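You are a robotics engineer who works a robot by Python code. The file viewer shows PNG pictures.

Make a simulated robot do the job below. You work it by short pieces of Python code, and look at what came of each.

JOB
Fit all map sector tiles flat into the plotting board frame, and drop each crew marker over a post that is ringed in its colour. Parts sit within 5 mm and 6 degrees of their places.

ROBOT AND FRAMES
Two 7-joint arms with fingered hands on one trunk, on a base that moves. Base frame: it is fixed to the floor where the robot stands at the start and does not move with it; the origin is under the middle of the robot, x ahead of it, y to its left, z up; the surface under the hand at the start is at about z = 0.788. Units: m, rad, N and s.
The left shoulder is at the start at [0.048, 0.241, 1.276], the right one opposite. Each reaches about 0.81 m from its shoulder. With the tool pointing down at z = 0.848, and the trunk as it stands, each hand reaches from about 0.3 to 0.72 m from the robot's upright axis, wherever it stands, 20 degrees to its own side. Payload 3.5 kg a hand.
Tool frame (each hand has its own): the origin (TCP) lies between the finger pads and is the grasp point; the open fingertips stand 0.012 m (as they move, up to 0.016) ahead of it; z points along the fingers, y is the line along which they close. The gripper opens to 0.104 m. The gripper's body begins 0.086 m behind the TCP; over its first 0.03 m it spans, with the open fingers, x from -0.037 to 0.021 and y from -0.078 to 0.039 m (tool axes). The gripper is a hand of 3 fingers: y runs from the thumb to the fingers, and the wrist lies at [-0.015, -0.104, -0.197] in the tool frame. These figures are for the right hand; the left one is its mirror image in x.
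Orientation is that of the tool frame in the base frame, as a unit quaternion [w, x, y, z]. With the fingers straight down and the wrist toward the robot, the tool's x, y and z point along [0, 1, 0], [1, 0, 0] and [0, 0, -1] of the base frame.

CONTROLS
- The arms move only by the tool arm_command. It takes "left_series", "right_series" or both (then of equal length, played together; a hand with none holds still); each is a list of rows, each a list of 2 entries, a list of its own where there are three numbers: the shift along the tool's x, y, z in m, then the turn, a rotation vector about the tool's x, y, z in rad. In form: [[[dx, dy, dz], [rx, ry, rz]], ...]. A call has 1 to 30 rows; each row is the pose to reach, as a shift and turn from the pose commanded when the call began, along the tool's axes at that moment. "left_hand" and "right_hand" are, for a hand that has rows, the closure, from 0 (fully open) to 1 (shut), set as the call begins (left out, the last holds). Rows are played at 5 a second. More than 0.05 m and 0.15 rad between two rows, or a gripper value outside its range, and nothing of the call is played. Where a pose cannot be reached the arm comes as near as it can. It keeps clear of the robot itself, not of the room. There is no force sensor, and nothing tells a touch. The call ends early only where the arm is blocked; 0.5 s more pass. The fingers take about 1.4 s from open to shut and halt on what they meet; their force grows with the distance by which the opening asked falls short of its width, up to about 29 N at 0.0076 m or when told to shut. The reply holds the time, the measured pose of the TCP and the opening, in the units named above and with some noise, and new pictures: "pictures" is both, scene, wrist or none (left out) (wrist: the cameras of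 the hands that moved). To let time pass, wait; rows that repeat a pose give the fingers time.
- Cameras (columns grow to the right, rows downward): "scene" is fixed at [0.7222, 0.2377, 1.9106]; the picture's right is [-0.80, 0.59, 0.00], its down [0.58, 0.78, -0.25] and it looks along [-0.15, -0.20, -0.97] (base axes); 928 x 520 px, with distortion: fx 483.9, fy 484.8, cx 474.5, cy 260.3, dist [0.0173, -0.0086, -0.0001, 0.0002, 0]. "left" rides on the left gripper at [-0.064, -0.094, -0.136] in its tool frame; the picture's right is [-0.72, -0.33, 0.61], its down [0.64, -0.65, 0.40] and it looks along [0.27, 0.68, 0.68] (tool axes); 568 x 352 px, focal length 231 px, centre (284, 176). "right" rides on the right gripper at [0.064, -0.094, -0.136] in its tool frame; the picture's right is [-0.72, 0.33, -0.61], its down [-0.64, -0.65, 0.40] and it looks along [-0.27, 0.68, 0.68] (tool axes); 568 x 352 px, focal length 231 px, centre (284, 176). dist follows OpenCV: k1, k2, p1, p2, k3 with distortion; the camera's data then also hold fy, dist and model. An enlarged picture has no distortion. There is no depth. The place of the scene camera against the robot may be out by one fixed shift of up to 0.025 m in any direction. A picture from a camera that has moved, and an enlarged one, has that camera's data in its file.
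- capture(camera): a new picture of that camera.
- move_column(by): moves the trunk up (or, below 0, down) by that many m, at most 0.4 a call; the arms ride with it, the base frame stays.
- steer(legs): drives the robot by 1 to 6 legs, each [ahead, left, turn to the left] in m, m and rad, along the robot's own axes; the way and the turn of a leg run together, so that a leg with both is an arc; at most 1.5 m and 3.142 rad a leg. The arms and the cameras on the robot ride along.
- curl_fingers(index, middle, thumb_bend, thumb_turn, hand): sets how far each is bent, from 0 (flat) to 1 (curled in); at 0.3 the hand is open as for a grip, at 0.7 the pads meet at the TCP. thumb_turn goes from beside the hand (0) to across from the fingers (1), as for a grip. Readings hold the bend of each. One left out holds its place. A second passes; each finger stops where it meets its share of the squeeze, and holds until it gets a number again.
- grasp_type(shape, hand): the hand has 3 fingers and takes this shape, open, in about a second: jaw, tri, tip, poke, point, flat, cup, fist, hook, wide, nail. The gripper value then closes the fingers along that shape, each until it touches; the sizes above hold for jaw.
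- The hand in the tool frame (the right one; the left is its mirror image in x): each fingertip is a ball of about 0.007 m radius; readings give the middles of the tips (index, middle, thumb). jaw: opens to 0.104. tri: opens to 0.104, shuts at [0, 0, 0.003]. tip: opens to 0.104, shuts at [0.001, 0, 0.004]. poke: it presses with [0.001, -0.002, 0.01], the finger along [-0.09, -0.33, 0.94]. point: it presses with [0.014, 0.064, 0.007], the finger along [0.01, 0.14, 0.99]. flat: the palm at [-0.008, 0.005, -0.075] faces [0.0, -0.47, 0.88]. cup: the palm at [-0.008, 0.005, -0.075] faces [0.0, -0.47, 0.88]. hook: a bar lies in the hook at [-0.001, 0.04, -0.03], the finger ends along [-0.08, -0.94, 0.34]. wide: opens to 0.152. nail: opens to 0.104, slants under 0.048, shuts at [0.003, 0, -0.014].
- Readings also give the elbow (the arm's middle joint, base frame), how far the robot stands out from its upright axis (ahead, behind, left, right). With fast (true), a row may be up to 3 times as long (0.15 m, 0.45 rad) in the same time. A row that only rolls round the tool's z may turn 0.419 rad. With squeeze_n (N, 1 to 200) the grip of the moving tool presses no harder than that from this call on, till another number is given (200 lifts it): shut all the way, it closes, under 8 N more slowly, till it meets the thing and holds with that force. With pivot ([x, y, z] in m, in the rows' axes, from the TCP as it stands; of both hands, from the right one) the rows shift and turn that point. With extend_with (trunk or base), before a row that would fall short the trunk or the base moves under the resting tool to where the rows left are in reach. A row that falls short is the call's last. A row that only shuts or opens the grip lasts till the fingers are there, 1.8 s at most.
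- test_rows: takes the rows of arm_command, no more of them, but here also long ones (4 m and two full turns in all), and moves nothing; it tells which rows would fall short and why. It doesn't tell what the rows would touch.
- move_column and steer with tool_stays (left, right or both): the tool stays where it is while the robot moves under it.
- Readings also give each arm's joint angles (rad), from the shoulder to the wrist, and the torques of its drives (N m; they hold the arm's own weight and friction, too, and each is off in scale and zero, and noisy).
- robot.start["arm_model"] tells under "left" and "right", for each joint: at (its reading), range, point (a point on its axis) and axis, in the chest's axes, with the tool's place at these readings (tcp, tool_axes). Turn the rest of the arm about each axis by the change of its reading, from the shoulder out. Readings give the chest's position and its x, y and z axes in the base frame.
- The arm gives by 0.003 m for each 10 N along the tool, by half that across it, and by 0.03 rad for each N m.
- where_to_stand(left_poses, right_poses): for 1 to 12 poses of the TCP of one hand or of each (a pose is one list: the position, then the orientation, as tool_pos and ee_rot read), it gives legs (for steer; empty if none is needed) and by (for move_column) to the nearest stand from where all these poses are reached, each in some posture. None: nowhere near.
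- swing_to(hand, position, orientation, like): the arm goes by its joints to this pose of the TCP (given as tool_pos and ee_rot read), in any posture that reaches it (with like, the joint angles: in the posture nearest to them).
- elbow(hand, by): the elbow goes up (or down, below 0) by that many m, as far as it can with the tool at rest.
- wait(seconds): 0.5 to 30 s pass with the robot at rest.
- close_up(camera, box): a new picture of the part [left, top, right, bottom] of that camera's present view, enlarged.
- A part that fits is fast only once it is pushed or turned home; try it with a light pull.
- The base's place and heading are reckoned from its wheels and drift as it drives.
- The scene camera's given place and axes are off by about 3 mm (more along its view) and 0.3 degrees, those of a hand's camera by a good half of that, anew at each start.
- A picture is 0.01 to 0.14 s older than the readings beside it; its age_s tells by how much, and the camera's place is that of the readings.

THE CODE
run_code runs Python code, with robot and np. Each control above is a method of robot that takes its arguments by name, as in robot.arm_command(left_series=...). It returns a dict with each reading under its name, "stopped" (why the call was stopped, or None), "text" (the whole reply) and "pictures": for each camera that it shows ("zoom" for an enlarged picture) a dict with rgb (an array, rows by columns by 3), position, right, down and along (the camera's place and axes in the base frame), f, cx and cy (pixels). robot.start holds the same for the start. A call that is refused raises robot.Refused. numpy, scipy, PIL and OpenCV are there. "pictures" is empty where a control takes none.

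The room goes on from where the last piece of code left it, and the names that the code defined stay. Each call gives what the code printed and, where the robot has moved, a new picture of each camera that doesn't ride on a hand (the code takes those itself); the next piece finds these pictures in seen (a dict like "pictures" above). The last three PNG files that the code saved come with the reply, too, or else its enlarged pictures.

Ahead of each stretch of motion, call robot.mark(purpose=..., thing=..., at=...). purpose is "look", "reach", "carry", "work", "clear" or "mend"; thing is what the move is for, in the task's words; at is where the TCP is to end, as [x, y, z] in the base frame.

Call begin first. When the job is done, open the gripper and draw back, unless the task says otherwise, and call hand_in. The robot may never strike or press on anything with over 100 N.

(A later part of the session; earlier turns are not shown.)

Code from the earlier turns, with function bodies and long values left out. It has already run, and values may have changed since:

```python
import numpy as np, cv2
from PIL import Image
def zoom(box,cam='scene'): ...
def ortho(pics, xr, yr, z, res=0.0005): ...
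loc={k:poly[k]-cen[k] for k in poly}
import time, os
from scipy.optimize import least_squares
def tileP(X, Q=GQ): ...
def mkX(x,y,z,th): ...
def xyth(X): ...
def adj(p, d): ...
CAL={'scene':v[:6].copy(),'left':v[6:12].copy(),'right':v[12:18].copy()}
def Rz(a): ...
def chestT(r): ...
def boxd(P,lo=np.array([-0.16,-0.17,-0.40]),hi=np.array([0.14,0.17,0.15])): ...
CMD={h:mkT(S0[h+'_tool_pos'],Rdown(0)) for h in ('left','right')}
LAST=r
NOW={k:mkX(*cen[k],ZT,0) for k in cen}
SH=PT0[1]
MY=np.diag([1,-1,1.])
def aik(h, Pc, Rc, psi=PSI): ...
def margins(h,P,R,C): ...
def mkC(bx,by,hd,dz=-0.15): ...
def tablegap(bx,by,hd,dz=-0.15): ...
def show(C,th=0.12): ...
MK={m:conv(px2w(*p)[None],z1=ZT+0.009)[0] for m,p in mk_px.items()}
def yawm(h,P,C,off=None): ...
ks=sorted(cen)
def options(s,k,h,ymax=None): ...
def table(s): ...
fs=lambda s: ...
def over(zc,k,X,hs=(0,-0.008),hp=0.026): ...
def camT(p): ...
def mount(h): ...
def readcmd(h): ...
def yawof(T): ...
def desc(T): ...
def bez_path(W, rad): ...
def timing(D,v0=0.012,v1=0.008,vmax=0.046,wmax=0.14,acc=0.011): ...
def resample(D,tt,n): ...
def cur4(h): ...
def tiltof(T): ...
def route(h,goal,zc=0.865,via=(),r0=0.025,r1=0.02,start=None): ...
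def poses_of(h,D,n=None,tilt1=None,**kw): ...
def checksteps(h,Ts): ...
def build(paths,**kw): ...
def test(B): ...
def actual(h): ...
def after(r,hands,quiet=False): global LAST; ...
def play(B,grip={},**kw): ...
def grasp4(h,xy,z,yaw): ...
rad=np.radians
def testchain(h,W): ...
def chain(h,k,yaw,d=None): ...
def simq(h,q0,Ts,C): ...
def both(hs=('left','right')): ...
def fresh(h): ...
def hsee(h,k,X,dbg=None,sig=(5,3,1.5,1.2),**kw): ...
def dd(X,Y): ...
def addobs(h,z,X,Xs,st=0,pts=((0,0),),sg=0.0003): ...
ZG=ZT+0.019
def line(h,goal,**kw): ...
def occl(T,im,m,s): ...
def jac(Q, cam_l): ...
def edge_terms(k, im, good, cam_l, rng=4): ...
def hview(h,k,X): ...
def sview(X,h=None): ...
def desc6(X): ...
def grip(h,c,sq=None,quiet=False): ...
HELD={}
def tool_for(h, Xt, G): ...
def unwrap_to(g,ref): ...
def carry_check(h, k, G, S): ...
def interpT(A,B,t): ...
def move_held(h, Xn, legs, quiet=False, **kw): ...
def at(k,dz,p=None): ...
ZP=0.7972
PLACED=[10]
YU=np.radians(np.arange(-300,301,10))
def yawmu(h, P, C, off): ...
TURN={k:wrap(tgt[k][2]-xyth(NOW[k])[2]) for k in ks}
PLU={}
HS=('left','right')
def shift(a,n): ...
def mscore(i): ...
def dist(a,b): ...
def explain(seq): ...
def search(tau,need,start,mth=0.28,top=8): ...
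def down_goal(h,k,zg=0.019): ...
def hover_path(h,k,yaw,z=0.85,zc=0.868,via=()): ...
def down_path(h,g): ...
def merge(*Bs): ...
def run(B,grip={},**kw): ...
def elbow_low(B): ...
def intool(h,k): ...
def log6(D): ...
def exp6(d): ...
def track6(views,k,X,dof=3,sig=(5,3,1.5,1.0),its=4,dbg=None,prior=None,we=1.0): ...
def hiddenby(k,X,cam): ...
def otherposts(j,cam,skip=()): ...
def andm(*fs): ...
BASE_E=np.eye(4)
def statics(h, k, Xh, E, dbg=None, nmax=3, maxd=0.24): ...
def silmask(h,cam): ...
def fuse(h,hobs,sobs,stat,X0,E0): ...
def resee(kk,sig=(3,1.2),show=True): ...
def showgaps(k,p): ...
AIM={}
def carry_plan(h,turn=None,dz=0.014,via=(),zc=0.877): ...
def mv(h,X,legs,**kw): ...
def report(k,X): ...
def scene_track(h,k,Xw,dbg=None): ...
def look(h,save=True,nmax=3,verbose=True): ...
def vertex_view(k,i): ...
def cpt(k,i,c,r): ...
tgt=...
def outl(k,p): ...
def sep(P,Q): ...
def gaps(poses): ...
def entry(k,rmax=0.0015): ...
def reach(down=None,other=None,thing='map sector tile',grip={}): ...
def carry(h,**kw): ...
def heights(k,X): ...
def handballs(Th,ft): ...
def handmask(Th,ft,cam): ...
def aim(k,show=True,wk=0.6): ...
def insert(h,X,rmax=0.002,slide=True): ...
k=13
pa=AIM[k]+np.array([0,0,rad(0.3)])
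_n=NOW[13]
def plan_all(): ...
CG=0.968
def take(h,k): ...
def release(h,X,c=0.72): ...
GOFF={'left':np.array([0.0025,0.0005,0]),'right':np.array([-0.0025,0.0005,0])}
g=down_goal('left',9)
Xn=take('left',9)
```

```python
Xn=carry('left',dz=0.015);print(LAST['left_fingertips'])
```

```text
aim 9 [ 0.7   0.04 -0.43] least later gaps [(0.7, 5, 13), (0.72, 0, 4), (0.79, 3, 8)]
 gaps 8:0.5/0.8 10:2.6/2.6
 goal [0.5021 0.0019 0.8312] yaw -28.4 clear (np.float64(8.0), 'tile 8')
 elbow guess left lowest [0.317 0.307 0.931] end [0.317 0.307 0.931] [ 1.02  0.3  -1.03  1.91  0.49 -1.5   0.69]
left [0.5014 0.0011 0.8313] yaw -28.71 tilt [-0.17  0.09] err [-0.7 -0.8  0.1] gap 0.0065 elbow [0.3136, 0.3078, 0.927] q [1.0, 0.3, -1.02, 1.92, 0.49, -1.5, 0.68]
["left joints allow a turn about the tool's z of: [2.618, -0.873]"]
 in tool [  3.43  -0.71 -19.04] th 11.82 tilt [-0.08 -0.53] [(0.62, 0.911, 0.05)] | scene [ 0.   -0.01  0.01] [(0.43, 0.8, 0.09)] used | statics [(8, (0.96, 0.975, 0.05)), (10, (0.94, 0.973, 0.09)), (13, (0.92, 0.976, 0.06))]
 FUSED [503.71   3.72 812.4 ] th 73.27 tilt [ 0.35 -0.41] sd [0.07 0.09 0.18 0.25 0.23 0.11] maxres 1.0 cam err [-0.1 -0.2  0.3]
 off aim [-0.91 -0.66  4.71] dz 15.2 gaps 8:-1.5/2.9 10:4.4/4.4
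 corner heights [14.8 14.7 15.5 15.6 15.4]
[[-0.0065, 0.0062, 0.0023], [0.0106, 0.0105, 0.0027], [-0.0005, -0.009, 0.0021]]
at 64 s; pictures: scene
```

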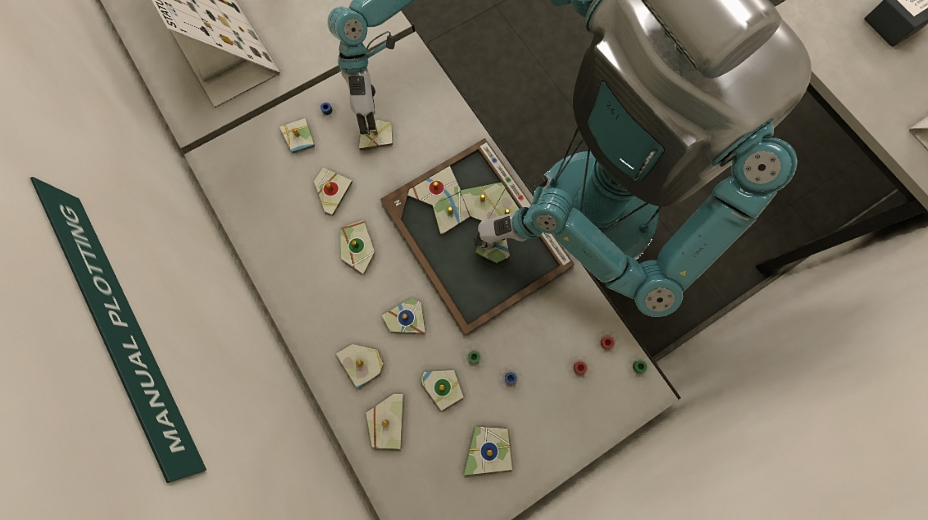

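```python
AIM[9]=aim(9,wk=0.45);Xn=insert('left',Xn);print(LAST['left_fingertips'])
```

```text
aim 9 [ 0.54 -0.04 -0.47] least later gaps [(0.7, 5, 13), (0.72, 0, 4), (0.79, 3, 8)]
 gaps 8:0.3/0.6 10:2.4/2.4
 entry [1.73 0.9  0.  ] gaps 8:2.2/2.5 10:4.3/4.3
left [0.5044 0.0035 0.8192] yaw -33.33 tilt [-0.47  0.45] err [-0.1 -0.1  0.2] gap 0.0061 elbow [0.3102, 0.3151, 0.9265] q [0.99, 0.33, -1.02, 1.88, 0.54, -1.42, 0.58]
["left joints allow a turn about the tool's z of: [2.443, -1.047]"]
 in tool [  4.34  -0.66 -19.24] th 12.82 tilt [ 0.16 -2.23] [(0.61, 0.914, 0.04)] | scene [ 0.04  0.   -0.01] [(0.44, 0.792, 0.05)] used | statics [(8, (0.96, 0.974, 0.05)), (10, (0.93, 0.973, 0.1)), (13, (0.92, 0.974, 0.05))]
 FUSED [507.08   5.92 799.81] th 69.58 tilt [ 1.5  -0.77] sd [0.07 0.09 0.18 0.25 0.22 0.1 ] maxres 1.0 cam err [-0.4 -0.8 -0.1]
 off entry [0.89 0.72 1.06]
 off aim [2.62 1.62 1.06] dz 2.6 gaps 8:3.2/4.4 10:6.1/6.1
 corner heights [1.8 1.  3.  4.  3.8]
NOT IN
[[-0.0067, 0.0072, 0.0031], [0.0106, 0.0105, 0.0027], [0.0001, -0.0092, 0.0025]]
at 65 s; pictures: scene
```

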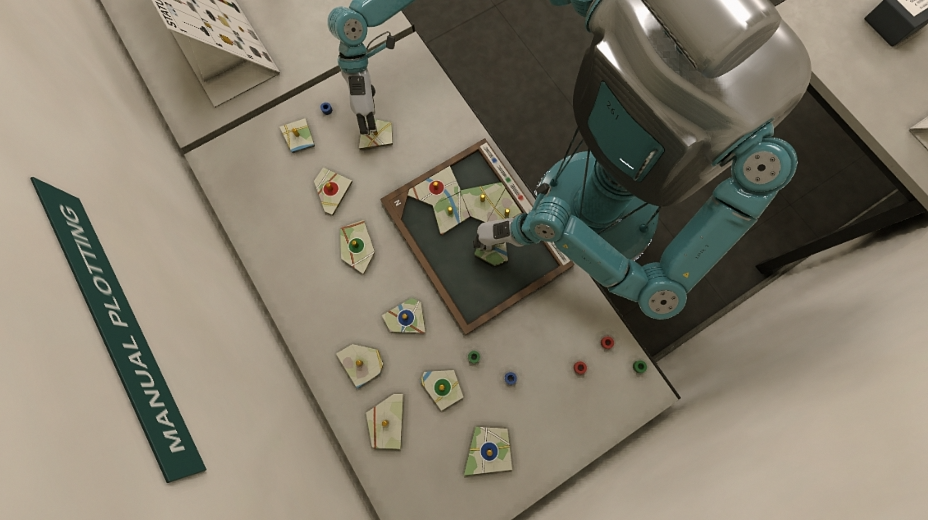

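```python
print(LAST['left_bend'],LAST['right_bend'])
k=9;pa=AIM[k]+np.array([-0.0004,-0.0003,rad(-0.3)])
mv('left',Xn,[(at(k,0.0015,pa),2),(at(k,0.0,pa),1)]);print(LAST['left_fingertips'],LAST['left_bend']);Xn=look('left');report(k,Xn);heights(k,Xn)
```

```text
[0.7, 0.69, 0.68, 1.0] [0.59, 0.59, 0.57, 1.0]
left [0.5024 0.002  0.8166] yaw -34.57 tilt [-1.72  1.31] err [ 0.6 -0.3  0.1] gap 0.0061 elbow [0.309, 0.3152, 0.9292] q [0.98, 0.34, -1.0, 1.88, 0.57, -1.39, 0.56]
["left joints allow a turn about the tool's z of: [2.443, -1.047]"]
[[-0.0067, 0.0072, 0.0031], [0.0106, 0.0105, 0.0027], [0.0001, -0.0092, 0.0025]] [0.7, 0.69, 0.68, 1.0]
 in tool [  4.4   -0.68 -19.25] th 12.77 tilt [ 0.05 -2.22] [(0.61, 0.91, 0.03)] | scene [-0.12 -0.14  0.03] [(0.41, 0.817, 0.03)] used | statics [(8, (0.95, 0.974, 0.05)), (10, (0.93, 0.973, 0.09)), (13, (0.92, 0.974, 0.06))]
 FUSED [504.89   4.15 797.69] th 68.23 tilt [0.25 0.03] sd [0.07 0.08 0.18 0.25 0.22 0.1 ] maxres 0.6 cam err [-0.3 -0.7  0.3]
 off aim [ 0.43 -0.15 -0.29] dz 0.5 gaps 8:0.7/0.7 10:2.5/2.5
 corner heights [0.5 0.3 0.4 0.7 0.7]
at 66 s; pictures: scene
```

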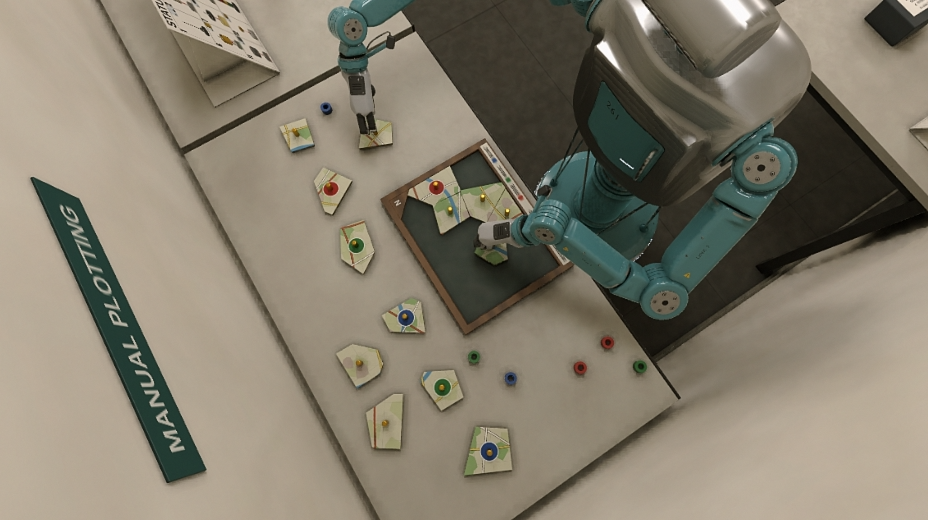

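```python
release('left',Xn)
za=adj(zoom([600,150,928,520]),CAL['scene']);Image.fromarray(za['rgb']).save('a.png')
full=adj(robot.capture(camera='scene')['pictures']['scene'],CAL['scene'])
def gridimg(z,xr=(-0.9,1.2),yr=(-1.2,1.3),res=0.002):
    im=ortho([full],xr,yr,z,res).copy()
    for x in np.arange(np.ceil(xr[0]*5)/5,xr[1],0.2):
        r_=int((xr[1]-x)/res);cv2.line(im,(0,r_),(im.shape[1],r_),(255,255,0),1);cv2.putText(im,'%.1f'%x,(2,r_-3),0,0.5,(255,255,0),1)
    for y in np.arange(np.ceil(yr[0]*5)/5,yr[1],0.2):
        c_=int((yr[1]-y)/res);cv2.line(im,(c_,0),(c_,im.shape[0]),(255,255,0),1);cv2.putText(im,'%.1f'%y,(c_+2,14),0,0.5,(255,255,0),1)
    return im
Image.fromarray(gridimg(0.0)).save('b.png');Image.fromarray(gridimg(0.78)).save('c.png')
```

```text
["left joints allow a turn about the tool's z of: [2.443, -1.047]"]
 on release [ 0.04  0.3  -0.44] off aim [ 0.47  0.16 -0.73] dz 0.2 gaps 8:0.9/0.6 10:2.8/2.8
 corner heights [0.  0.2 0.4 0.2 0. ]
at 67 s; pictures: scene, a.png, b.png, c.png
```

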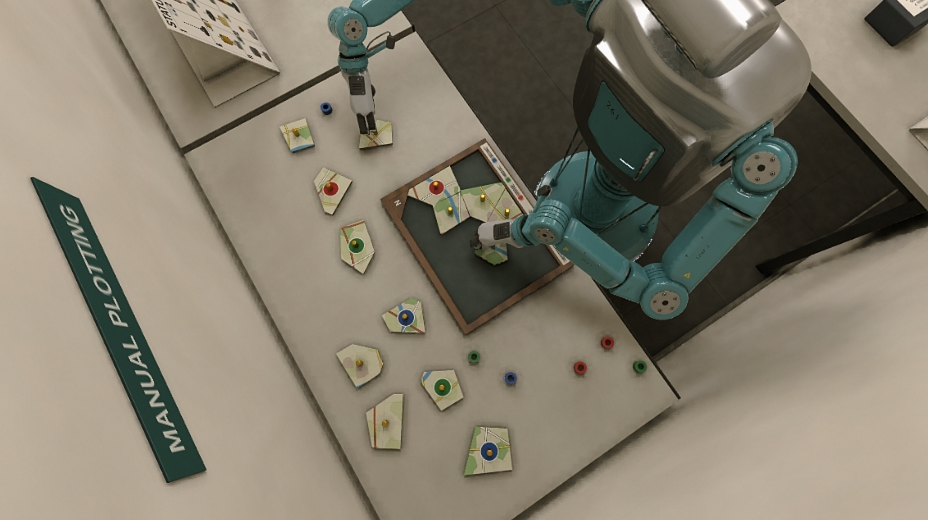

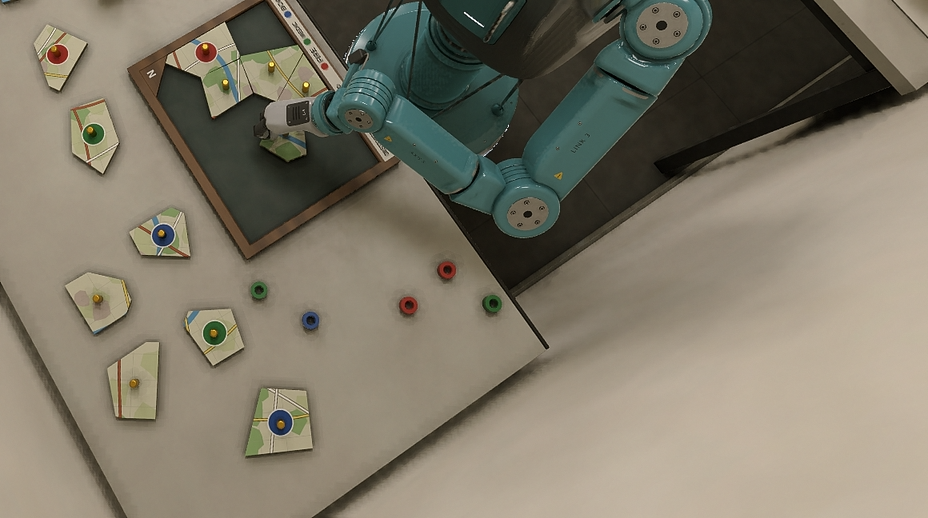

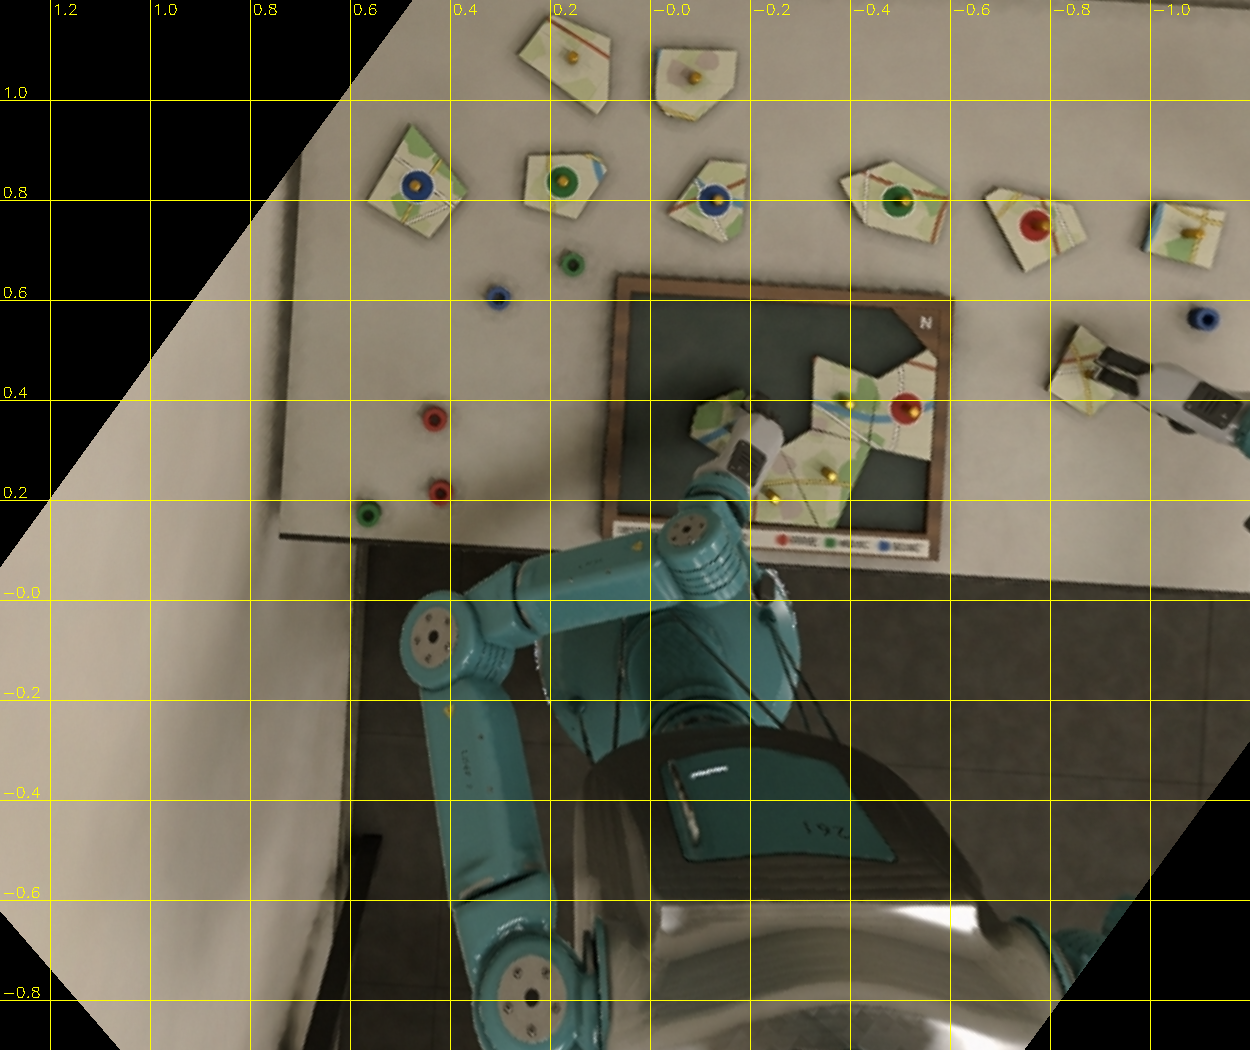

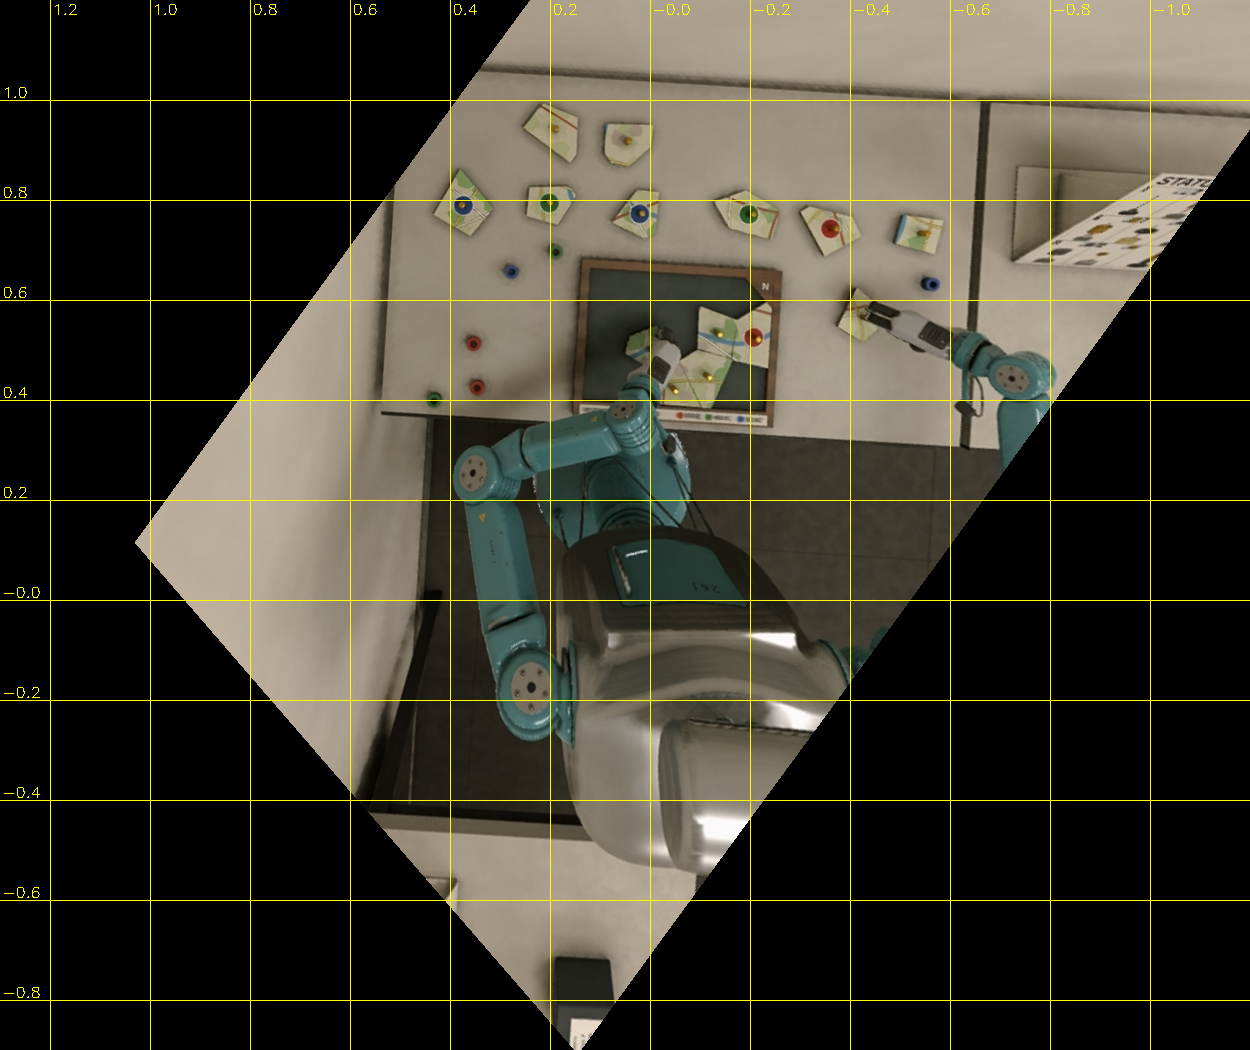

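```python
def wall_y(x): return 0.570-0.058*x
def room(P):
    # distance to the left wall and to the sign at the right
    dw=wall_y(P[...,0])-P[...,1];ds=boxd(P,np.array([0.65,-1.2,0.7]),np.array([0.88,-0.725,1.08]))
    return np.minimum(np.minimum(dw,ds),1.045+0.058*P[...,1]-P[...,0])
_m0=margins
def margins(h,P,R,C):
    m,Q,ez=_m0(h,P,R,C);Pc=(P-C[:3,3])@C[:3,:3];_,E,W,ok=aik(h,Pc,C[:3,:3].T@R)
    if h=='right': E=E@MY;W=W@MY
    Ew=E@C[:3,:3].T+C[:3,3];Ww=W@C[:3,:3].T+C[:3,3];cam=P+R@np.array([0.075 if h=='right' else -0.075,-0.1,-0.14])
    d=np.minimum(room(Ew)-0.055,np.minimum(room(Ww)-0.06,room(cam)-0.025)[:,None])
    return np.minimum(m,(d*8)[...,None]),Q,ez
def shoulder_gap(s):
    C=mkC(*s);p=C[:3,:3]@SH+C[:3,3];return wall_y(p[0])-p[1]-0.075
ST=[]
for hd in np.radians([-45,-30,-15,0,15,30,45,60]):
    for by in np.arange(-0.3,0.26,0.05):
        bmax=tablegap(0,by,hd)-0.025
        for bx in (bmax,bmax-0.06,bmax-0.13):
            s=(round(bx,3),round(by,3),hd)
            if shoulder_gap(s)>0.04: ST.append(s)
ST.append((-0.0015,-0.0015,0.003));iA=len(ST)-1;print(len(ST))
need=[0,1,2,3,4,5,6,7];kk=need+[12];t=time.time();PKA=-np.ones((len(ST),2,14,len(YU)));PLA=PKA.copy();MKM={}
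for i,s in enumerate(ST):
    C=mkC(*s)
    for j,h in enumerate(HS):
        PKA[i,j,need]=yawmu(h,[[*NOW[k][:2,3],ZG] for k in need],C,np.zeros(8))
        PLA[i,j,kk]=yawmu(h,[[*tgt[k][:2],ZG+0.015] for k in kk],C,np.array([TURN[k] for k in kk]))
        MKM[s,h]=yawm(h,[[*p,0.797] for p in MK.values()],C).max(1);PLU[s,h]=PLA[i,j]
print(time.time()-t)
PLB=PLA.copy()
for k in ks:
    if abs(TURN[k])>2.4: PLB[:,:,k]=np.maximum(PLA[:,:,k],shift(PLA[:,:,k],-36*int(np.sign(TURN[k])))-0.05)
CR=np.array([np.minimum(PKA[i][None],PLB).max(-1) for i in range(len(ST))],dtype=np.float32)
SAME=np.array([CR[i,i].max(0) for i in range(len(ST))]);MS=np.array([mscore(i) for i in range(len(ST))])
for k in need:
    for j,h in enumerate(HS):
        d=np.array([CR[i,i,j,k] for i in range(len(ST))]);print(k,h,[(fs(ST[i]),round(float(d[i]),2)) for i in np.argsort(-d)[:3] if d[i]>0.1])
for tau in (0.2,0.25,0.3,0.35):
    print('tau',tau)
    for c,i,j,f_,asg in search(tau,need,iA,0.33,6): print('  ',c,fs(ST[i]),fs(ST[j]),fs(ST[f_]),asg,'mk %.2f'%MS[f_])
```

```text
268
45.840731620788574
0 left [('(0.178,-0.000,-15)', 0.81), ('(0.165,0.100,-30)', 0.8), ('(0.168,0.150,-30)', 0.8)]
0 right [('(0.148,0.150,45)', 0.2), ('(0.137,0.050,60)', 0.16), ('(0.151,0.200,45)', 0.15)]
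1 left [('(0.170,-0.300,0)', 0.15), ('(0.104,-0.250,-15)', 0.12), ('(0.082,-0.300,-30)', 0.11)]
1 right [('(0.122,-0.200,60)', 0.59), ('(0.131,-0.150,45)', 0.58), ('(0.133,-0.100,45)', 0.57)]
2 left [('(0.168,0.150,-30)', 0.23), ('(0.153,0.150,-45)', 0.23), ('(0.165,0.100,-30)', 0.21)]
2 right [('(0.098,0.100,30)', 0.21), ('(0.085,0.100,45)', 0.2), ('(0.018,0.150,45)', 0.2)]
3 left [('(0.114,0.250,-30)', 0.35), ('(0.028,0.250,-45)', 0.33), ('(0.111,0.200,-30)', 0.31)]
3 right [('(0.131,-0.150,45)', 0.43), ('(0.122,-0.200,60)', 0.43), ('(0.170,-0.000,15)', 0.4)]
4 left [('(0.029,-0.000,-30)', 0.84), ('(0.042,-0.100,-15)', 0.83), ('(0.040,-0.150,-15)', 0.81)]
4 right [('(0.025,0.050,30)', 0.51), ('(0.028,0.100,30)', 0.49), ('(0.006,-0.050,45)', 0.49)]
5 left [('(0.164,-0.250,-15)', 0.66), ('(0.081,-0.050,-45)', 0.66), ('(0.153,0.150,-45)', 0.65)]
5 right [('(0.043,0.050,15)', 0.56), ('(0.187,0.150,-15)', 0.56), ('(0.022,-0.000,30)', 0.56)]
6 left [('(0.015,-0.250,-30)', 0.6), ('(0.094,-0.100,-30)', 0.6), ('(0.164,-0.250,-15)', 0.6)]
6 right [('(0.122,-0.300,45)', 0.61), ('(0.065,-0.250,45)', 0.57), ('(0.125,-0.250,45)', 0.57)]
7 left [('(0.067,-0.300,-45)', 0.36), ('(-0.003,-0.300,-45)', 0.36), ('(0.069,-0.250,-45)', 0.33)]
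7 right [('(0.137,-0.250,30)', 0.36), ('(0.122,-0.300,45)', 0.36), ('(0.062,-0.300,45)', 0.36)]
tau 0.2
   1.12 (0.190,0.050,0) (0.155,0.050,30) (0.161,-0.150,15) [(2, 2, 'R')] mk 0.44
   1.14 (0.188,-0.000,0) (0.155,0.050,30) (0.161,-0.150,15) [(2, 2, 'R')] mk 0.44
   1.14 (0.190,0.050,0) (0.155,0.050,30) (0.137,-0.250,30) [(2, 2, 'R')] mk 0.41
   1.16 (0.188,-0.000,0) (0.155,0.050,30) (0.137,-0.250,30) [(2, 2, 'R')] mk 0.41
   1.17 (0.190,0.050,0) (0.155,0.050,30) (0.158,-0.200,15) [(2, 2, 'R')] mk 0.49
   1.18 (0.185,-0.050,0) (0.155,0.050,30) (0.161,-0.150,15) [(2, 2, 'R')] mk 0.44
tau 0.25
   1.31 (0.190,0.050,0) (0.178,0.150,15) (0.137,-0.250,30) [(2, 2, 'R'), (3, 2, 'L')] mk 0.41
   1.34 (0.185,-0.050,0) (0.128,-0.100,60) (0.137,-0.250,30) [(2, 2, 'R')] mk 0.41
   1.35 (0.188,-0.000,0) (0.178,0.150,15) (0.137,-0.250,30) [(2, 2, 'R'), (3, 2, 'L')] mk 0.41
   1.36 (0.190,0.050,0) (0.178,0.150,15) (0.134,-0.300,30) [(2, 2, 'R'), (3, 2, 'L')] mk 0.37
   1.38 (0.188,-0.000,0) (0.128,-0.100,60) (0.137,-0.250,30) [(2, 2, 'R')] mk 0.41
   1.39 (0.185,-0.050,0) (0.128,-0.100,60) (0.134,-0.300,30) [(2, 2, 'R')] mk 0.37
tau 0.3
   1.47 (0.155,0.050,30) (0.156,-0.050,-30) (0.012,-0.300,-30) [(2, 1, 'R'), (3, 2, 'L')] mk 0.42
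   1.47 (0.155,0.050,30) (0.159,-0.000,-30) (0.012,-0.300,-30) [(2, 1, 'R'), (3, 2, 'L')] mk 0.42
   1.47 (0.155,0.050,30) (0.162,0.050,-30) (0.012,-0.300,-30) [(2, 1, 'R'), (3, 2, 'L')] mk 0.42
   1.48 (0.178,0.150,15) (0.159,-0.000,-30) (0.012,-0.300,-30) [(2, 1, 'R'), (3, 2, 'L')] mk 0.42
   1.48 (0.178,0.150,15) (0.162,0.050,-30) (0.012,-0.300,-30) [(2, 1, 'R'), (3, 2, 'L')] mk 0.42
   1.48 (0.178,0.150,15) (0.165,0.100,-30) (0.012,-0.300,-30) [(2, 1, 'R'), (3, 2, 'L')] mk 0.42
tau 0.35
   1.55 (0.138,-0.100,-45) (0.178,0.150,15) (0.048,0.150,15) [(2, 2, 'R'), (7, 1, 'L')] mk 0.37
   1.56 (0.178,0.150,15) (0.181,0.050,-15) (0.137,-0.250,30) [(2, 1, 'R'), (3, 2, 'L')] mk 0.41
   1.56 (0.178,0.150,15) (0.184,0.100,-15) (0.137,-0.250,30) [(2, 1, 'R'), (3, 2, 'L')] mk 0.41
   1.57 (0.148,-0.200,-30) (0.178,0.150,15) (0.048,0.150,15) [(2, 2, 'R'), (7, 1, 'L')] mk 0.37
   1.57 (0.155,0.050,30) (0.181,0.050,-15) (0.137,-0.250,30) [(2, 1, 'R'), (3, 2, 'L')] mk 0.41
   1.62 (0.098,0.100,30) (0.181,0.050,-15) (0.137,-0.250,30) [(2, 1, 'R'), (3, 2, 'L')] mk 0.41
at 67 s; pictures: none, as the robot has not moved
```

```python
def table2(s,kk):
    print('stand',fs(s),'table gap %.3f wall gap %.3f'%(tablegap(*s),shoulder_gap(s)))
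    for k in kk:
        for h in HS:
            o=options(s,k,h)
            if o: print('  %2d'%k,h,' '.join('%d>%d:%.2f'%(b,c,a) for a,b,c in sorted(o[:7],key=lambda x:x[1])))
for s in [(0.175,0.0,rad(-12)),(0.17,0.05,rad(-15)),(0.15,0.04,rad(33)),(0.14,0.08,rad(30)),(0.135,0.0,rad(42)),(0.135,-0.24,rad(30))]: table2(s,need)
```

```text
stand (0.175,0.000,-12) table gap 0.032 wall gap 0.261
   0 left -20>-167:0.58 -10>-157:0.66 0>-147:0.69 10>-137:0.70 20>-127:0.67 30>-117:0.61 40>-107:0.51
   4 left -60>-203:0.49 -50>-193:0.56 -40>-183:0.62 -30>-173:0.63 -20>-163:0.57 -10>-153:0.51 0>-143:0.45
   4 right -10>207:0.10 0>217:0.16 10>227:0.16 20>237:0.14 30>247:0.11 40>257:0.05
   5 left -20>-189:0.13 -10>-179:0.23 0>-169:0.25 10>-159:0.17 20>-149:0.06
   5 right -70>121:0.35 -60>131:0.43 -50>141:0.50 -40>151:0.52 -30>161:0.46 -20>171:0.42 -10>181:0.38
stand (0.170,0.050,-15) table gap 0.036 wall gap 0.218
   0 left -30>-177:0.52 -20>-167:0.59 -10>-157:0.66 0>-147:0.70 10>-137:0.68 20>-127:0.66 30>-117:0.60
   4 left -50>-193:0.49 -40>-183:0.55 -30>-173:0.62 -20>-163:0.61 -10>-153:0.56 0>-143:0.51 10>-133:0.46
   4 right -20>197:0.10 -10>207:0.17 0>217:0.23 10>227:0.21 20>237:0.18 30>247:0.10
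   5 left 0>-169:0.09
   5 right -70>121:0.37 -60>131:0.46 -50>141:0.53 -40>151:0.47 -30>161:0.42 -20>171:0.38 -10>181:0.33
stand (0.150,0.040,33) table gap 0.026 wall gap 0.197
   0 right -10>203:0.14 0>213:0.30 10>223:0.36 20>233:0.31 30>243:0.30 40>253:0.27 50>263:0.11
   1 right 20>108:0.11 30>118:0.17 40>128:0.24 50>138:0.30 60>148:0.37 70>158:0.42 80>168:0.31
   3 right 70>162:0.06 80>172:0.10 90>182:0.14 100>192:0.17 110>202:0.20 120>212:0.22
   4 right -30>187:0.16 -20>197:0.20 -10>207:0.25 0>217:0.28 10>227:0.25 20>237:0.22 30>247:0.18
   5 right -60>131:0.16 -50>141:0.19 -40>151:0.23 -30>161:0.26 -20>171:0.26 -10>181:0.19 0>191:0.16
stand (0.140,0.080,30) table gap 0.041 wall gap 0.155
   0 right -10>203:0.13 0>213:0.28 10>223:0.32 20>233:0.27 30>243:0.27 40>253:0.18
   1 right 10>98:0.06 20>108:0.13 30>118:0.19 40>128:0.26 50>138:0.32 60>148:0.37 70>158:0.34
   3 right 70>162:0.06 80>172:0.10 90>182:0.13 100>192:0.15 110>202:0.17 120>212:0.18
   4 right -30>187:0.21 -20>197:0.26 -10>207:0.30 0>217:0.30 10>227:0.26 20>237:0.22 30>247:0.18
   5 right -70>121:0.18 -60>131:0.27 -50>141:0.30 -40>151:0.33 -30>161:0.28 -20>171:0.20 -10>181:0.17
stand (0.135,0.000,42) table gap 0.031 wall gap 0.252
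   0 right -10>203:0.18 0>213:0.33 10>223:0.32 20>233:0.29 30>243:0.29 40>253:0.25 50>263:0.19
   1 right 20>108:0.09 30>118:0.16 40>128:0.23 50>138:0.29 60>148:0.36 70>158:0.42 80>168:0.38
   3 right 70>162:0.05 80>172:0.10 90>182:0.14 100>192:0.17 110>202:0.20 120>212:0.22 130>222:0.10
   4 right -30>187:0.14 -20>197:0.18 -10>207:0.23 0>217:0.26 10>227:0.24 20>237:0.21 30>247:0.18
   5 right -50>141:0.16 -40>151:0.20 -30>161:0.23 -20>171:0.21 -10>181:0.22 0>191:0.14 10>201:0.15
stand (0.135,-0.240,30) table gap 0.028 wall gap 0.475
   4 right -20>197:0.26 -10>207:0.41 0>217:0.42 10>227:0.37 20>237:0.33 30>247:0.31 40>257:0.24
   5 right -40>151:0.41 -30>161:0.44 -20>171:0.47 -10>181:0.49 0>191:0.52 10>201:0.47 20>211:0.44
   6 right -180>-302:0.34 -170>-292:0.31 130>8:0.36 140>18:0.43 150>28:0.49 160>38:0.44 170>48:0.40
   7 right -180>-258:0.19 120>42:0.10 130>52:0.15 140>62:0.21 150>72:0.28 160>82:0.29 170>92:0.23
at 67 s; pictures: none, as the robot has not moved
```

```python
SAMEH=np.array([CR[i,i] for i in range(len(ST))]);i1=min(range(len(ST)),key=lambda i:dist(ST[i],(0.178,0,rad(-15))));print(fs(ST[i1]),SAMEH[i1][:,need].round(2))
out=[]
for j in range(len(ST)):   # stand 3
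    m13=min(SAME[j,1],SAME[j,3])
    if m13<0.25: continue
    d2=np.array([CR[i,j,:,2].max() for i in range(len(ST))]);c2=np.array([dist(ST[i1],ST[i])+dist(ST[i],ST[j])+0.2*(i not in (i1,j)) for i in range(len(ST))])
    for f_ in np.where(MS>0.33)[0]:
        m7=max(CR[j,f_,:,7].max(),SAME[f_,7],SAME[j,7]);m6=max(SAME[j,6],SAME[f_,6],SAME[i1,6]);m=min(m13,m7,m6,0.42)
        sc=np.minimum(m,d2)-0.12*(c2+dist(ST[j],ST[f_]));i=sc.argmax();out.append((sc[i],i,j,f_,m13,d2[i],m6,m7))
out.sort(reverse=True);seen_=set()
for sc,i,j,f_,a,b,c,d in out:
    if j in seen_: continue
    seen_.add(j);print('%.2f'%sc,fs(ST[i]),fs(ST[j]),fs(ST[f_]),'1&3 %.2f'%a,'T2 %.2f %s'%(b,'LR'[CR[i,j,:,2].argmax()]),'T6 %.2f/%.2f'%(SAME[j,6],SAME[f_,6]),'T7 cross %s same %.2f/%.2f'%(CR[j,f_,:,7].round(2),SAME[j,7],SAME[f_,7]),'mk %.2f'%MS[f_])
    if len(seen_)>9: break
print('T2 by the left hand from stand 1:',[(fs(ST[j]),round(float(CR[i1,j,0,2]),2),round(float(SAME[j,7]),2),round(float(SAME[j,6]),2)) for j in np.argsort(-CR[i1,:,0,2])[:14]])
```

```text
(0.178,-0.000,-15) [[ 0.81 -0.09 -0.12 -0.12  0.67  0.35 -1.   -1.  ]
 [-1.   -1.   -1.   -1.   -0.06  0.35 -0.26 -0.34]]
0.17 (0.178,0.150,15) (0.118,0.150,15) (0.137,-0.250,30) 1&3 0.30 T2 0.29 R T6 0.03/0.46 T7 cross [-1. -1.] same -0.80/0.36 mk 0.41
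0.09 (0.178,0.150,15) (0.196,0.150,0) (0.161,-0.150,15) 1&3 0.31 T2 0.21 R T6 0.12/0.40 T7 cross [-1.   -0.48] same -0.58/0.21 mk 0.44
0.07 (0.134,-0.000,60) (0.004,-0.000,60) (0.137,-0.250,30) 1&3 0.26 T2 0.22 R T6 -0.06/0.46 T7 cross [-1. -1.] same -1.00/0.36 mk 0.41
0.07 (0.018,0.150,45) (0.018,0.150,45) (0.161,-0.150,15) 1&3 0.29 T2 0.20 R T6 -0.45/0.40 T7 cross [-1. -1.] same -1.00/0.21 mk 0.44
0.06 (0.007,0.050,60) (0.007,0.050,60) (0.137,-0.250,30) 1&3 0.28 T2 0.18 R T6 -0.13/0.46 T7 cross [-1. -1.] same -1.00/0.36 mk 0.41
0.05 (0.155,0.050,30) (0.095,0.050,30) (0.161,-0.150,15) 1&3 0.30 T2 0.15 R T6 0.19/0.40 T7 cross [-1.   -0.42] same -0.57/0.21 mk 0.44
0.04 (0.010,0.100,60) (0.010,0.100,60) (0.161,-0.150,15) 1&3 0.25 T2 0.17 R T6 -0.34/0.40 T7 cross [-1. -1.] same -1.00/0.21 mk 0.44
0.03 (0.178,0.150,15) (0.193,0.100,0) (0.161,-0.150,15) 1&3 0.33 T2 0.15 R T6 0.31/0.40 T7 cross [-1.   -0.36] same -0.43/0.21 mk 0.44
0.01 (0.155,0.050,30) (0.092,-0.000,30) (0.161,-0.150,15) 1&3 0.35 T2 0.11 R T6 0.35/0.40 T7 cross [-1.   -0.31] same -0.40/0.21 mk 0.44
0.01 (0.021,0.200,45) (0.021,0.200,45) (0.161,-0.150,15) 1&3 0.28 T2 0.14 R T6 -0.69/0.40 T7 cross [-1. -1.] same -1.00/0.21 mk 0.44
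T2 by the left hand from stand 1: [('(0.022,-0.300,15)', 0.13, -1.0, -1.0), ('(0.025,-0.250,15)', 0.12, -1.0, -1.0), ('(0.074,-0.300,30)', 0.08, 0.23, 0.14), ('(0.028,-0.200,15)', 0.03, -0.24, -1.0), ('(0.004,-0.300,30)', 0.03, -0.11, -1.0), ('(0.023,0.150,-45)', 0.03, -1.0, -1.0), ('(0.052,-0.100,0)', 0.01, -0.4, -1.0), ('(0.092,-0.300,15)', 0.0, -0.25, -1.0), ('(0.032,0.050,-30)', 0.0, -1.0, -1.0), ('(0.035,0.100,-30)', -0.0, -1.0, -1.0), ('(0.098,-0.200,15)', -0.01, 0.02, -0.01), ('(0.048,-0.000,-15)', -0.01, -1.0, -1.0), ('(0.134,-0.300,30)', -0.01, 0.29, 0.37), ('(0.110,-0.150,-15)', -0.01, -1.0, 0.45)]
at 67 s; pictures: none, as the robot has not moved
```

```python
def pk(s,h,k): return yawmu(h,[[*NOW[k][:2,3],ZG]],mkC(*s),np.zeros(1))[0]
def pl(s,h,k): return yawmu(h,[[*tgt[k][:2],ZG+0.015]],mkC(*s),np.array([TURN[k]]))[0]
def best(a): i=a.argmax();return '%.2f@%d'%(a[i],round(np.degrees(YU[i])))
t=time.time();R3=[]
for hd in (15,22,30,38,45):
    for by in (-0.2,-0.25,-0.3,-0.35):
        for back in (0.028,0.07):
            s=(round(tablegap(0,by,rad(hd))-back,3),by,rad(hd));C=mkC(*s)
            m={k:np.minimum(pk(s,'right',k),pl(s,'right',k)) for k in (6,7)};p2=pl(s,'right',2)[(YU>rad(25))&(YU<rad(85))].max()
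            for h in HS: MKM[s,h]=yawm(h,[[*p,0.797] for p in MK.values()],C).max(1);PLU[s,h]={k:yawm(h,[[*tgt[k][:2],0.82]],C)[0] for k in (2,3,4,5,6,12)}
            ST.append(s);ms=mscore(len(ST)-1);ST.pop()
            R3.append((min(m[6].max(),m[7].max(),p2,ms),fs(s),best(m[6]),best(m[7]),round(p2,2),round(ms,2)))
for r_ in sorted(R3,reverse=True)[:6]: print(r_)
S3=(0.135,-0.27,rad(30));P2=pl(S3,'right',2);R2_=[]
for hd in (40,50,60,70,80):
    for by in (0,-0.04,-0.08,-0.12,-0.16,-0.2):
        for back in (0.03,0.07):
            s=(round(tablegap(0,by,rad(hd))-back,3),by,rad(hd))
            m={k:np.minimum(pk(s,'right',k),pl(s,'right',k)) for k in (1,3,6)};m[2]=np.minimum(pk(s,'right',2),P2)
            R2_.append((round(min(m[k].max() for k in (1,2,3)),2),fs(s),[best(m[k]) for k in (1,2,3,6)]))
for r_ in sorted(R2_,reverse=True)[:8]: print(r_)
print(time.time()-t)
```

```text
(np.float64(0.35478431109747843), '(0.134,-0.250,30)', '0.46@150', '0.35@150', np.float64(0.47), np.float64(0.41))
(np.float64(0.30705190891805817), '(0.146,-0.200,22)', '0.42@160', '0.31@140', np.float64(0.42), np.float64(0.49))
(np.float64(0.30179679978454566), '(0.137,-0.200,30)', '0.55@140', '0.36@120', np.float64(0.3), np.float64(0.32))
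(np.float64(0.29095831777370434), '(0.131,-0.300,30)', '0.37@170', '0.29@170', np.float64(0.66), np.float64(0.39))
(np.float64(0.25185617238854485), '(0.143,-0.250,22)', '0.33@170', '0.25@170', np.float64(0.6), np.float64(0.43))
(np.float64(0.23083984917113112), '(0.155,-0.200,15)', '0.32@170', '0.23@160', np.float64(0.53), np.float64(0.5))
(np.float64(0.25), '(0.138,0.000,40)', ['0.44@70', '0.36@50', '0.25@120', '0.25@100'])
(np.float64(0.25), '(0.083,-0.160,80)', ['0.44@60', '0.26@40', '0.25@110', '0.19@100'])
(np.float64(0.25), '(0.082,-0.120,70)', ['0.44@60', '0.25@40', '0.26@110', '0.22@90'])
(np.float64(0.22), '(0.129,-0.040,50)', ['0.46@80', '0.38@60', '0.22@120', '0.23@100'])
(np.float64(0.22), '(0.124,-0.080,60)', ['0.43@80', '0.44@60', '0.22@130', '0.21@100'])
(np.float64(0.2), '(0.122,-0.120,70)', ['0.42@80', '0.44@60', '0.20@130', '0.19@100'])
(np.float64(0.19), '(0.123,-0.160,80)', ['0.42@80', '0.44@60', '0.19@130', '0.14@100'])
(np.float64(0.19), '(0.092,0.000,50)', ['0.39@60', '0.39@60', '0.19@120', '0.16@80'])
6.252962350845337
at 67 s; pictures: none, as the robot has not moved
```

```python
CG=1.0;GOFF={'left':np.array([0.002,0.0007,0]),'right':np.array([-0.002,0.0007,0])}
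def elbow_low(B):
    for h in B:
        s=simq(h,LAST[h+'_joint angles'],B[h][0],chestT(LAST));e=np.array([a[1] for a in s])@BASE_E[:3,:3].T+BASE_E[:3,3];i=e[:,2].argmin();j=room(e).argmin()
        print(' elbow guess',h,'lowest',e[i].round(3),'room %.3f at'%(room(e)[j]-0.055),e[j].round(2),'end q',s[-1][0].round(2),'ikerr %.4f'%max(a[2] for a in s))
g=down_goal('right',11)
r=reach(('right',g),{'left':route('left',[0.57,0.26,0.875,rad(-18)],zc=0.872,r0=0.022)})
resee([9,8]);Xn=take('right',11)
Xn=carry('right',dz=0.015);print(LAST['right_fingertips'])
```

```text
hand cam vs scene [-0.74 -1.76 -0.14] [(0.77, 0.959, 0.1)]
 elbow guess right lowest [ 0.242 -0.492  1.046] room 0.415 at [ 0.24 -0.5   1.06] end q [ 1.22  1.07 -1.1   1.15  1.92 -1.1  -1.1 ] ikerr 0.0000
 elbow guess left lowest [0.314 0.316 0.93 ] room 0.045 at [0.26 0.46 0.98] end q [ 0.96  0.85 -0.64  1.86  0.91 -1.33  0.36] ikerr 0.0000
right [ 0.5649 -0.4177  0.8076] yaw 55.02 tilt [-0.07 -0.18] err [-1.3 -1.  -0.6] gap 0.0308 elbow [0.2404, -0.4941, 1.0441] q [1.21, 1.07, -1.09, 1.15, 1.91, -1.1, -1.1]
left [0.5691 0.2606 0.8748] yaw -18.16 tilt [0.03 0.01] err [-0.9  0.6 -0.2] gap 0.0306 elbow [0.2545, 0.4563, 0.9865] q [0.96, 0.85, -0.64, 1.86, 0.91, -1.32, 0.36]
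["left joints allow a turn about the tool's z of: [2.269, -2.793]", "right joints allow a turn about the tool's z of: [3.491, -0.524]"]
 tile 9 moved [ 0.08  0.08 -0.01] off target [ 1.1   0.19 -1.21] [(0.97, 0.98, 0.04)] 
 tile 8 moved [-0.09 -0.05  0.01] off target [ 1.02  0.35 -0.75] [(0.96, 0.993, 0.09)] 
 post in tool [-1.9 -0.1 18.9] [-1.93 -2.1  -0.04] z 788.7 [(0.57, 0.913, 0.1)]
["right joints allow a turn about the tool's z of: [3.491, -0.524]"]
 gap 0.0024 [[0.0066, 0.0083, 0.0042], [-0.0115, 0.0072, 0.0046], [0.0012, -0.0108, 0.0021]] t 1.6
 in tool [ -1.95   2.13 -18.94] th -146.40 tilt [-0.01  0.34] [(0.6, 0.959, 0.09)] | scene [0.12 0.21 0.19] [(0.54, 0.945, 0.11)] used | statics []
 FUSED [ 566.82 -419.21  788.07] th -1.08 tilt [-0.06 -0.1 ] sd [0.16 0.5  0.86 0.2  0.19 0.1 ] maxres 1.4 cam err [ 2.   0.6 -0.3]
 aim 11 [ 0.73  0.3  -0.31] least later gaps [(0.71, 0, 4), (0.71, 5, 13), (0.87, 3, 8)]
 gaps 9:1.3/0.4
 goal [0.5791 0.0347 0.8311] yaw 36.8 clear (np.float64(8.0), 'tile 9')
 elbow guess right lowest [ 0.375 -0.288  1.025] room 0.389 at [ 0.31 -0.44  1.05] end q [ 1.42  0.25 -1.4   1.47  0.87 -1.07  0.63] ikerr 0.0000
right [0.5807 0.0348 0.8313] yaw 36.71 tilt [-0.05  0.28] err [1.6 0.1 0.1] gap 0.0022 elbow [0.3726, -0.2864, 1.0224] q [1.41, 0.25, -1.38, 1.47, 0.86, -1.08, 0.61]
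["right joints allow a turn about the tool's z of: [1.745, -1.222]"]
 in tool [ -2.58   2.57 -18.58] th -151.67 tilt [2.22 0.53] [(0.6, 0.91, 0.12)] | scene [ 0.09  0.15 -0.01] [(0.34, 0.904, 0.09)] used | statics [(9, (0.64, 0.959, 0.04))]
 FUSED [579.71  32.27 812.11] th -24.80 tilt [-1.82  1.61] sd [0.08 0.08 0.24 0.22 0.25 0.08] maxres 1.1 cam err [-0.4  0.6 -0.3]
 off aim [ 1.19  0.43 -5.24] dz 14.9 gaps 9:0.1/4.3
 corner heights [13.2 15.6 16.8 16.6 13.8]
[[0.0066, 0.0079, 0.0036], [-0.0109, 0.0069, 0.0039], [0.0012, -0.0108, 0.0021]]
at 75 s; pictures: scene, a.png
```

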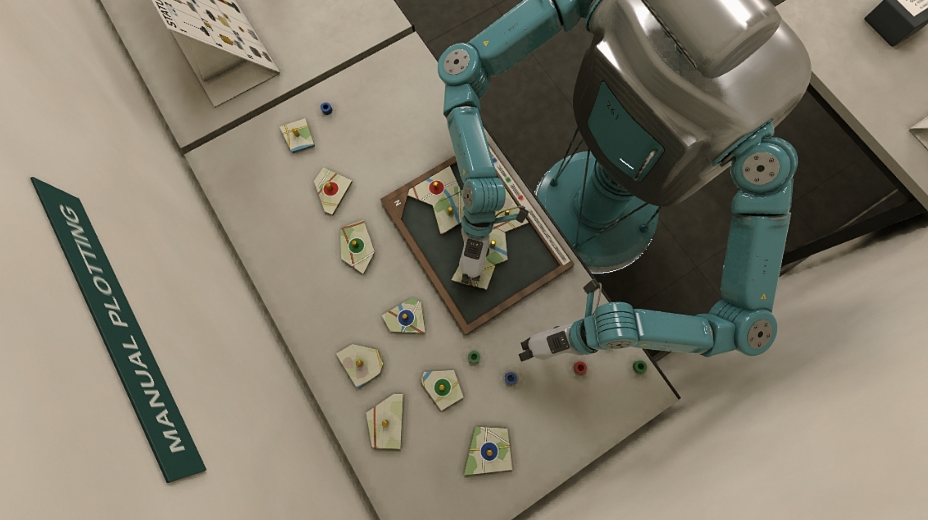

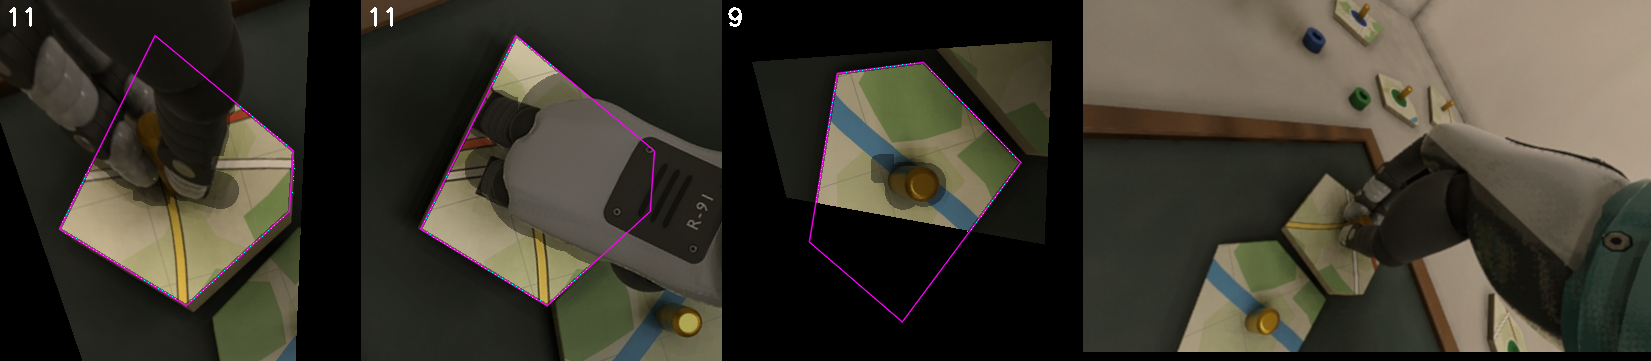

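```python
def insert(h,X,rmax=0.002,slide=True):
    k=HELD[h][0];pe,gm=entry(k,rmax);top=max(0.0105,min(X[2,3]-ZP-0.002,0.012))
    mv(h,X,[(at(k,top,pe),2),(at(k,0.003,pe),2)]);X=look(h);print(' off entry',dd(X,at(k,0,pe)));report(k,X);heights(k,X)
    hh=tileP(X,loc[k])[:,2]-ZP
    if hh.max()>0.0065: print('NOT IN');return X
    if slide:
        mv(h,X,[(at(k,0.0015,AIM[k]),2),(at(k,0.0,AIM[k]),1)]);X=look(h);report(k,X);heights(k,X)
    return X
AIM[11]=aim(11,wk=0.5);Xn=insert('right',Xn);print(LAST['right_fingertips'])
```

```text
aim 11 [ 0.63  0.27 -0.29] least later gaps [(0.71, 0, 4), (0.71, 5, 13), (0.86, 3, 8)]
 gaps 9:1.2/0.3
 entry [ 1.72  0.73 -0.  ] gaps 9:3.0/2.2
right [0.579  0.0349 0.8198] yaw 41.82 tilt [ 2.22 -1.38] err [0.2 0.7 0.6] gap 0.0019 elbow [0.3651, -0.2977, 1.013] q [1.38, 0.28, -1.38, 1.48, 0.88, -0.98, 0.51]
["right joints allow a turn about the tool's z of: [1.92, -1.222]"]
 in tool [ -2.69   2.53 -18.68] th -150.32 tilt [1.99 0.28] [(0.6, 0.911, 0.06)] | scene [ 0.05  0.11 -0.01] [(0.36, 0.941, 0.09)] used | statics [(9, (0.67, 0.963, 0.05))]
 FUSED [579.92  32.61 800.56] th -18.33 tilt [ 0.77 -0.21] sd [0.07 0.08 0.23 0.21 0.22 0.07] maxres 1.0 cam err [ 0.4  0.2 -0.5]
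 off entry [-0.22  0.07  1.22]
 off aim [1.5  0.8  1.22] dz 3.4 gaps 9:3.4/1.3
 corner heights [4.  3.4 2.8 2.7 3.5]
right [0.5778 0.0343 0.8176] yaw 40.93 tilt [ 0.99 -1.22] err [0.4 0.6 1.7] gap 0.0019 elbow [0.3704, -0.2949, 1.0155] q [1.39, 0.27, -1.4, 1.47, 0.87, -0.99, 0.54]
["right joints allow a turn about the tool's z of: [1.745, -1.222]"]
 in tool [ -2.63   2.34 -18.57] th -150.15 tilt [1.62 0.06] [(0.6, 0.907, 0.06)] | scene [0.24 0.31 0.01] [(0.35, 0.947, 0.13)] used | statics [(9, (0.67, 0.964, 0.02))]
 FUSED [579.19  31.74 797.31] th -19.13 tilt [-0.   -0.14] sd [0.08 0.08 0.23 0.22 0.23 0.07] maxres 1.5 cam err [ 0.9  0.2 -1.5]
 off aim [ 0.77 -0.07  0.42] dz 0.1 gaps 9:2.0/0.7
 corner heights [ 0.1 -0.   0.   0.1  0.3]
[[0.0066, 0.0079, 0.0036], [-0.0109, 0.0069, 0.0039], [0.0012, -0.0108, 0.0021]]
at 77 s; pictures: scene, a.png
```

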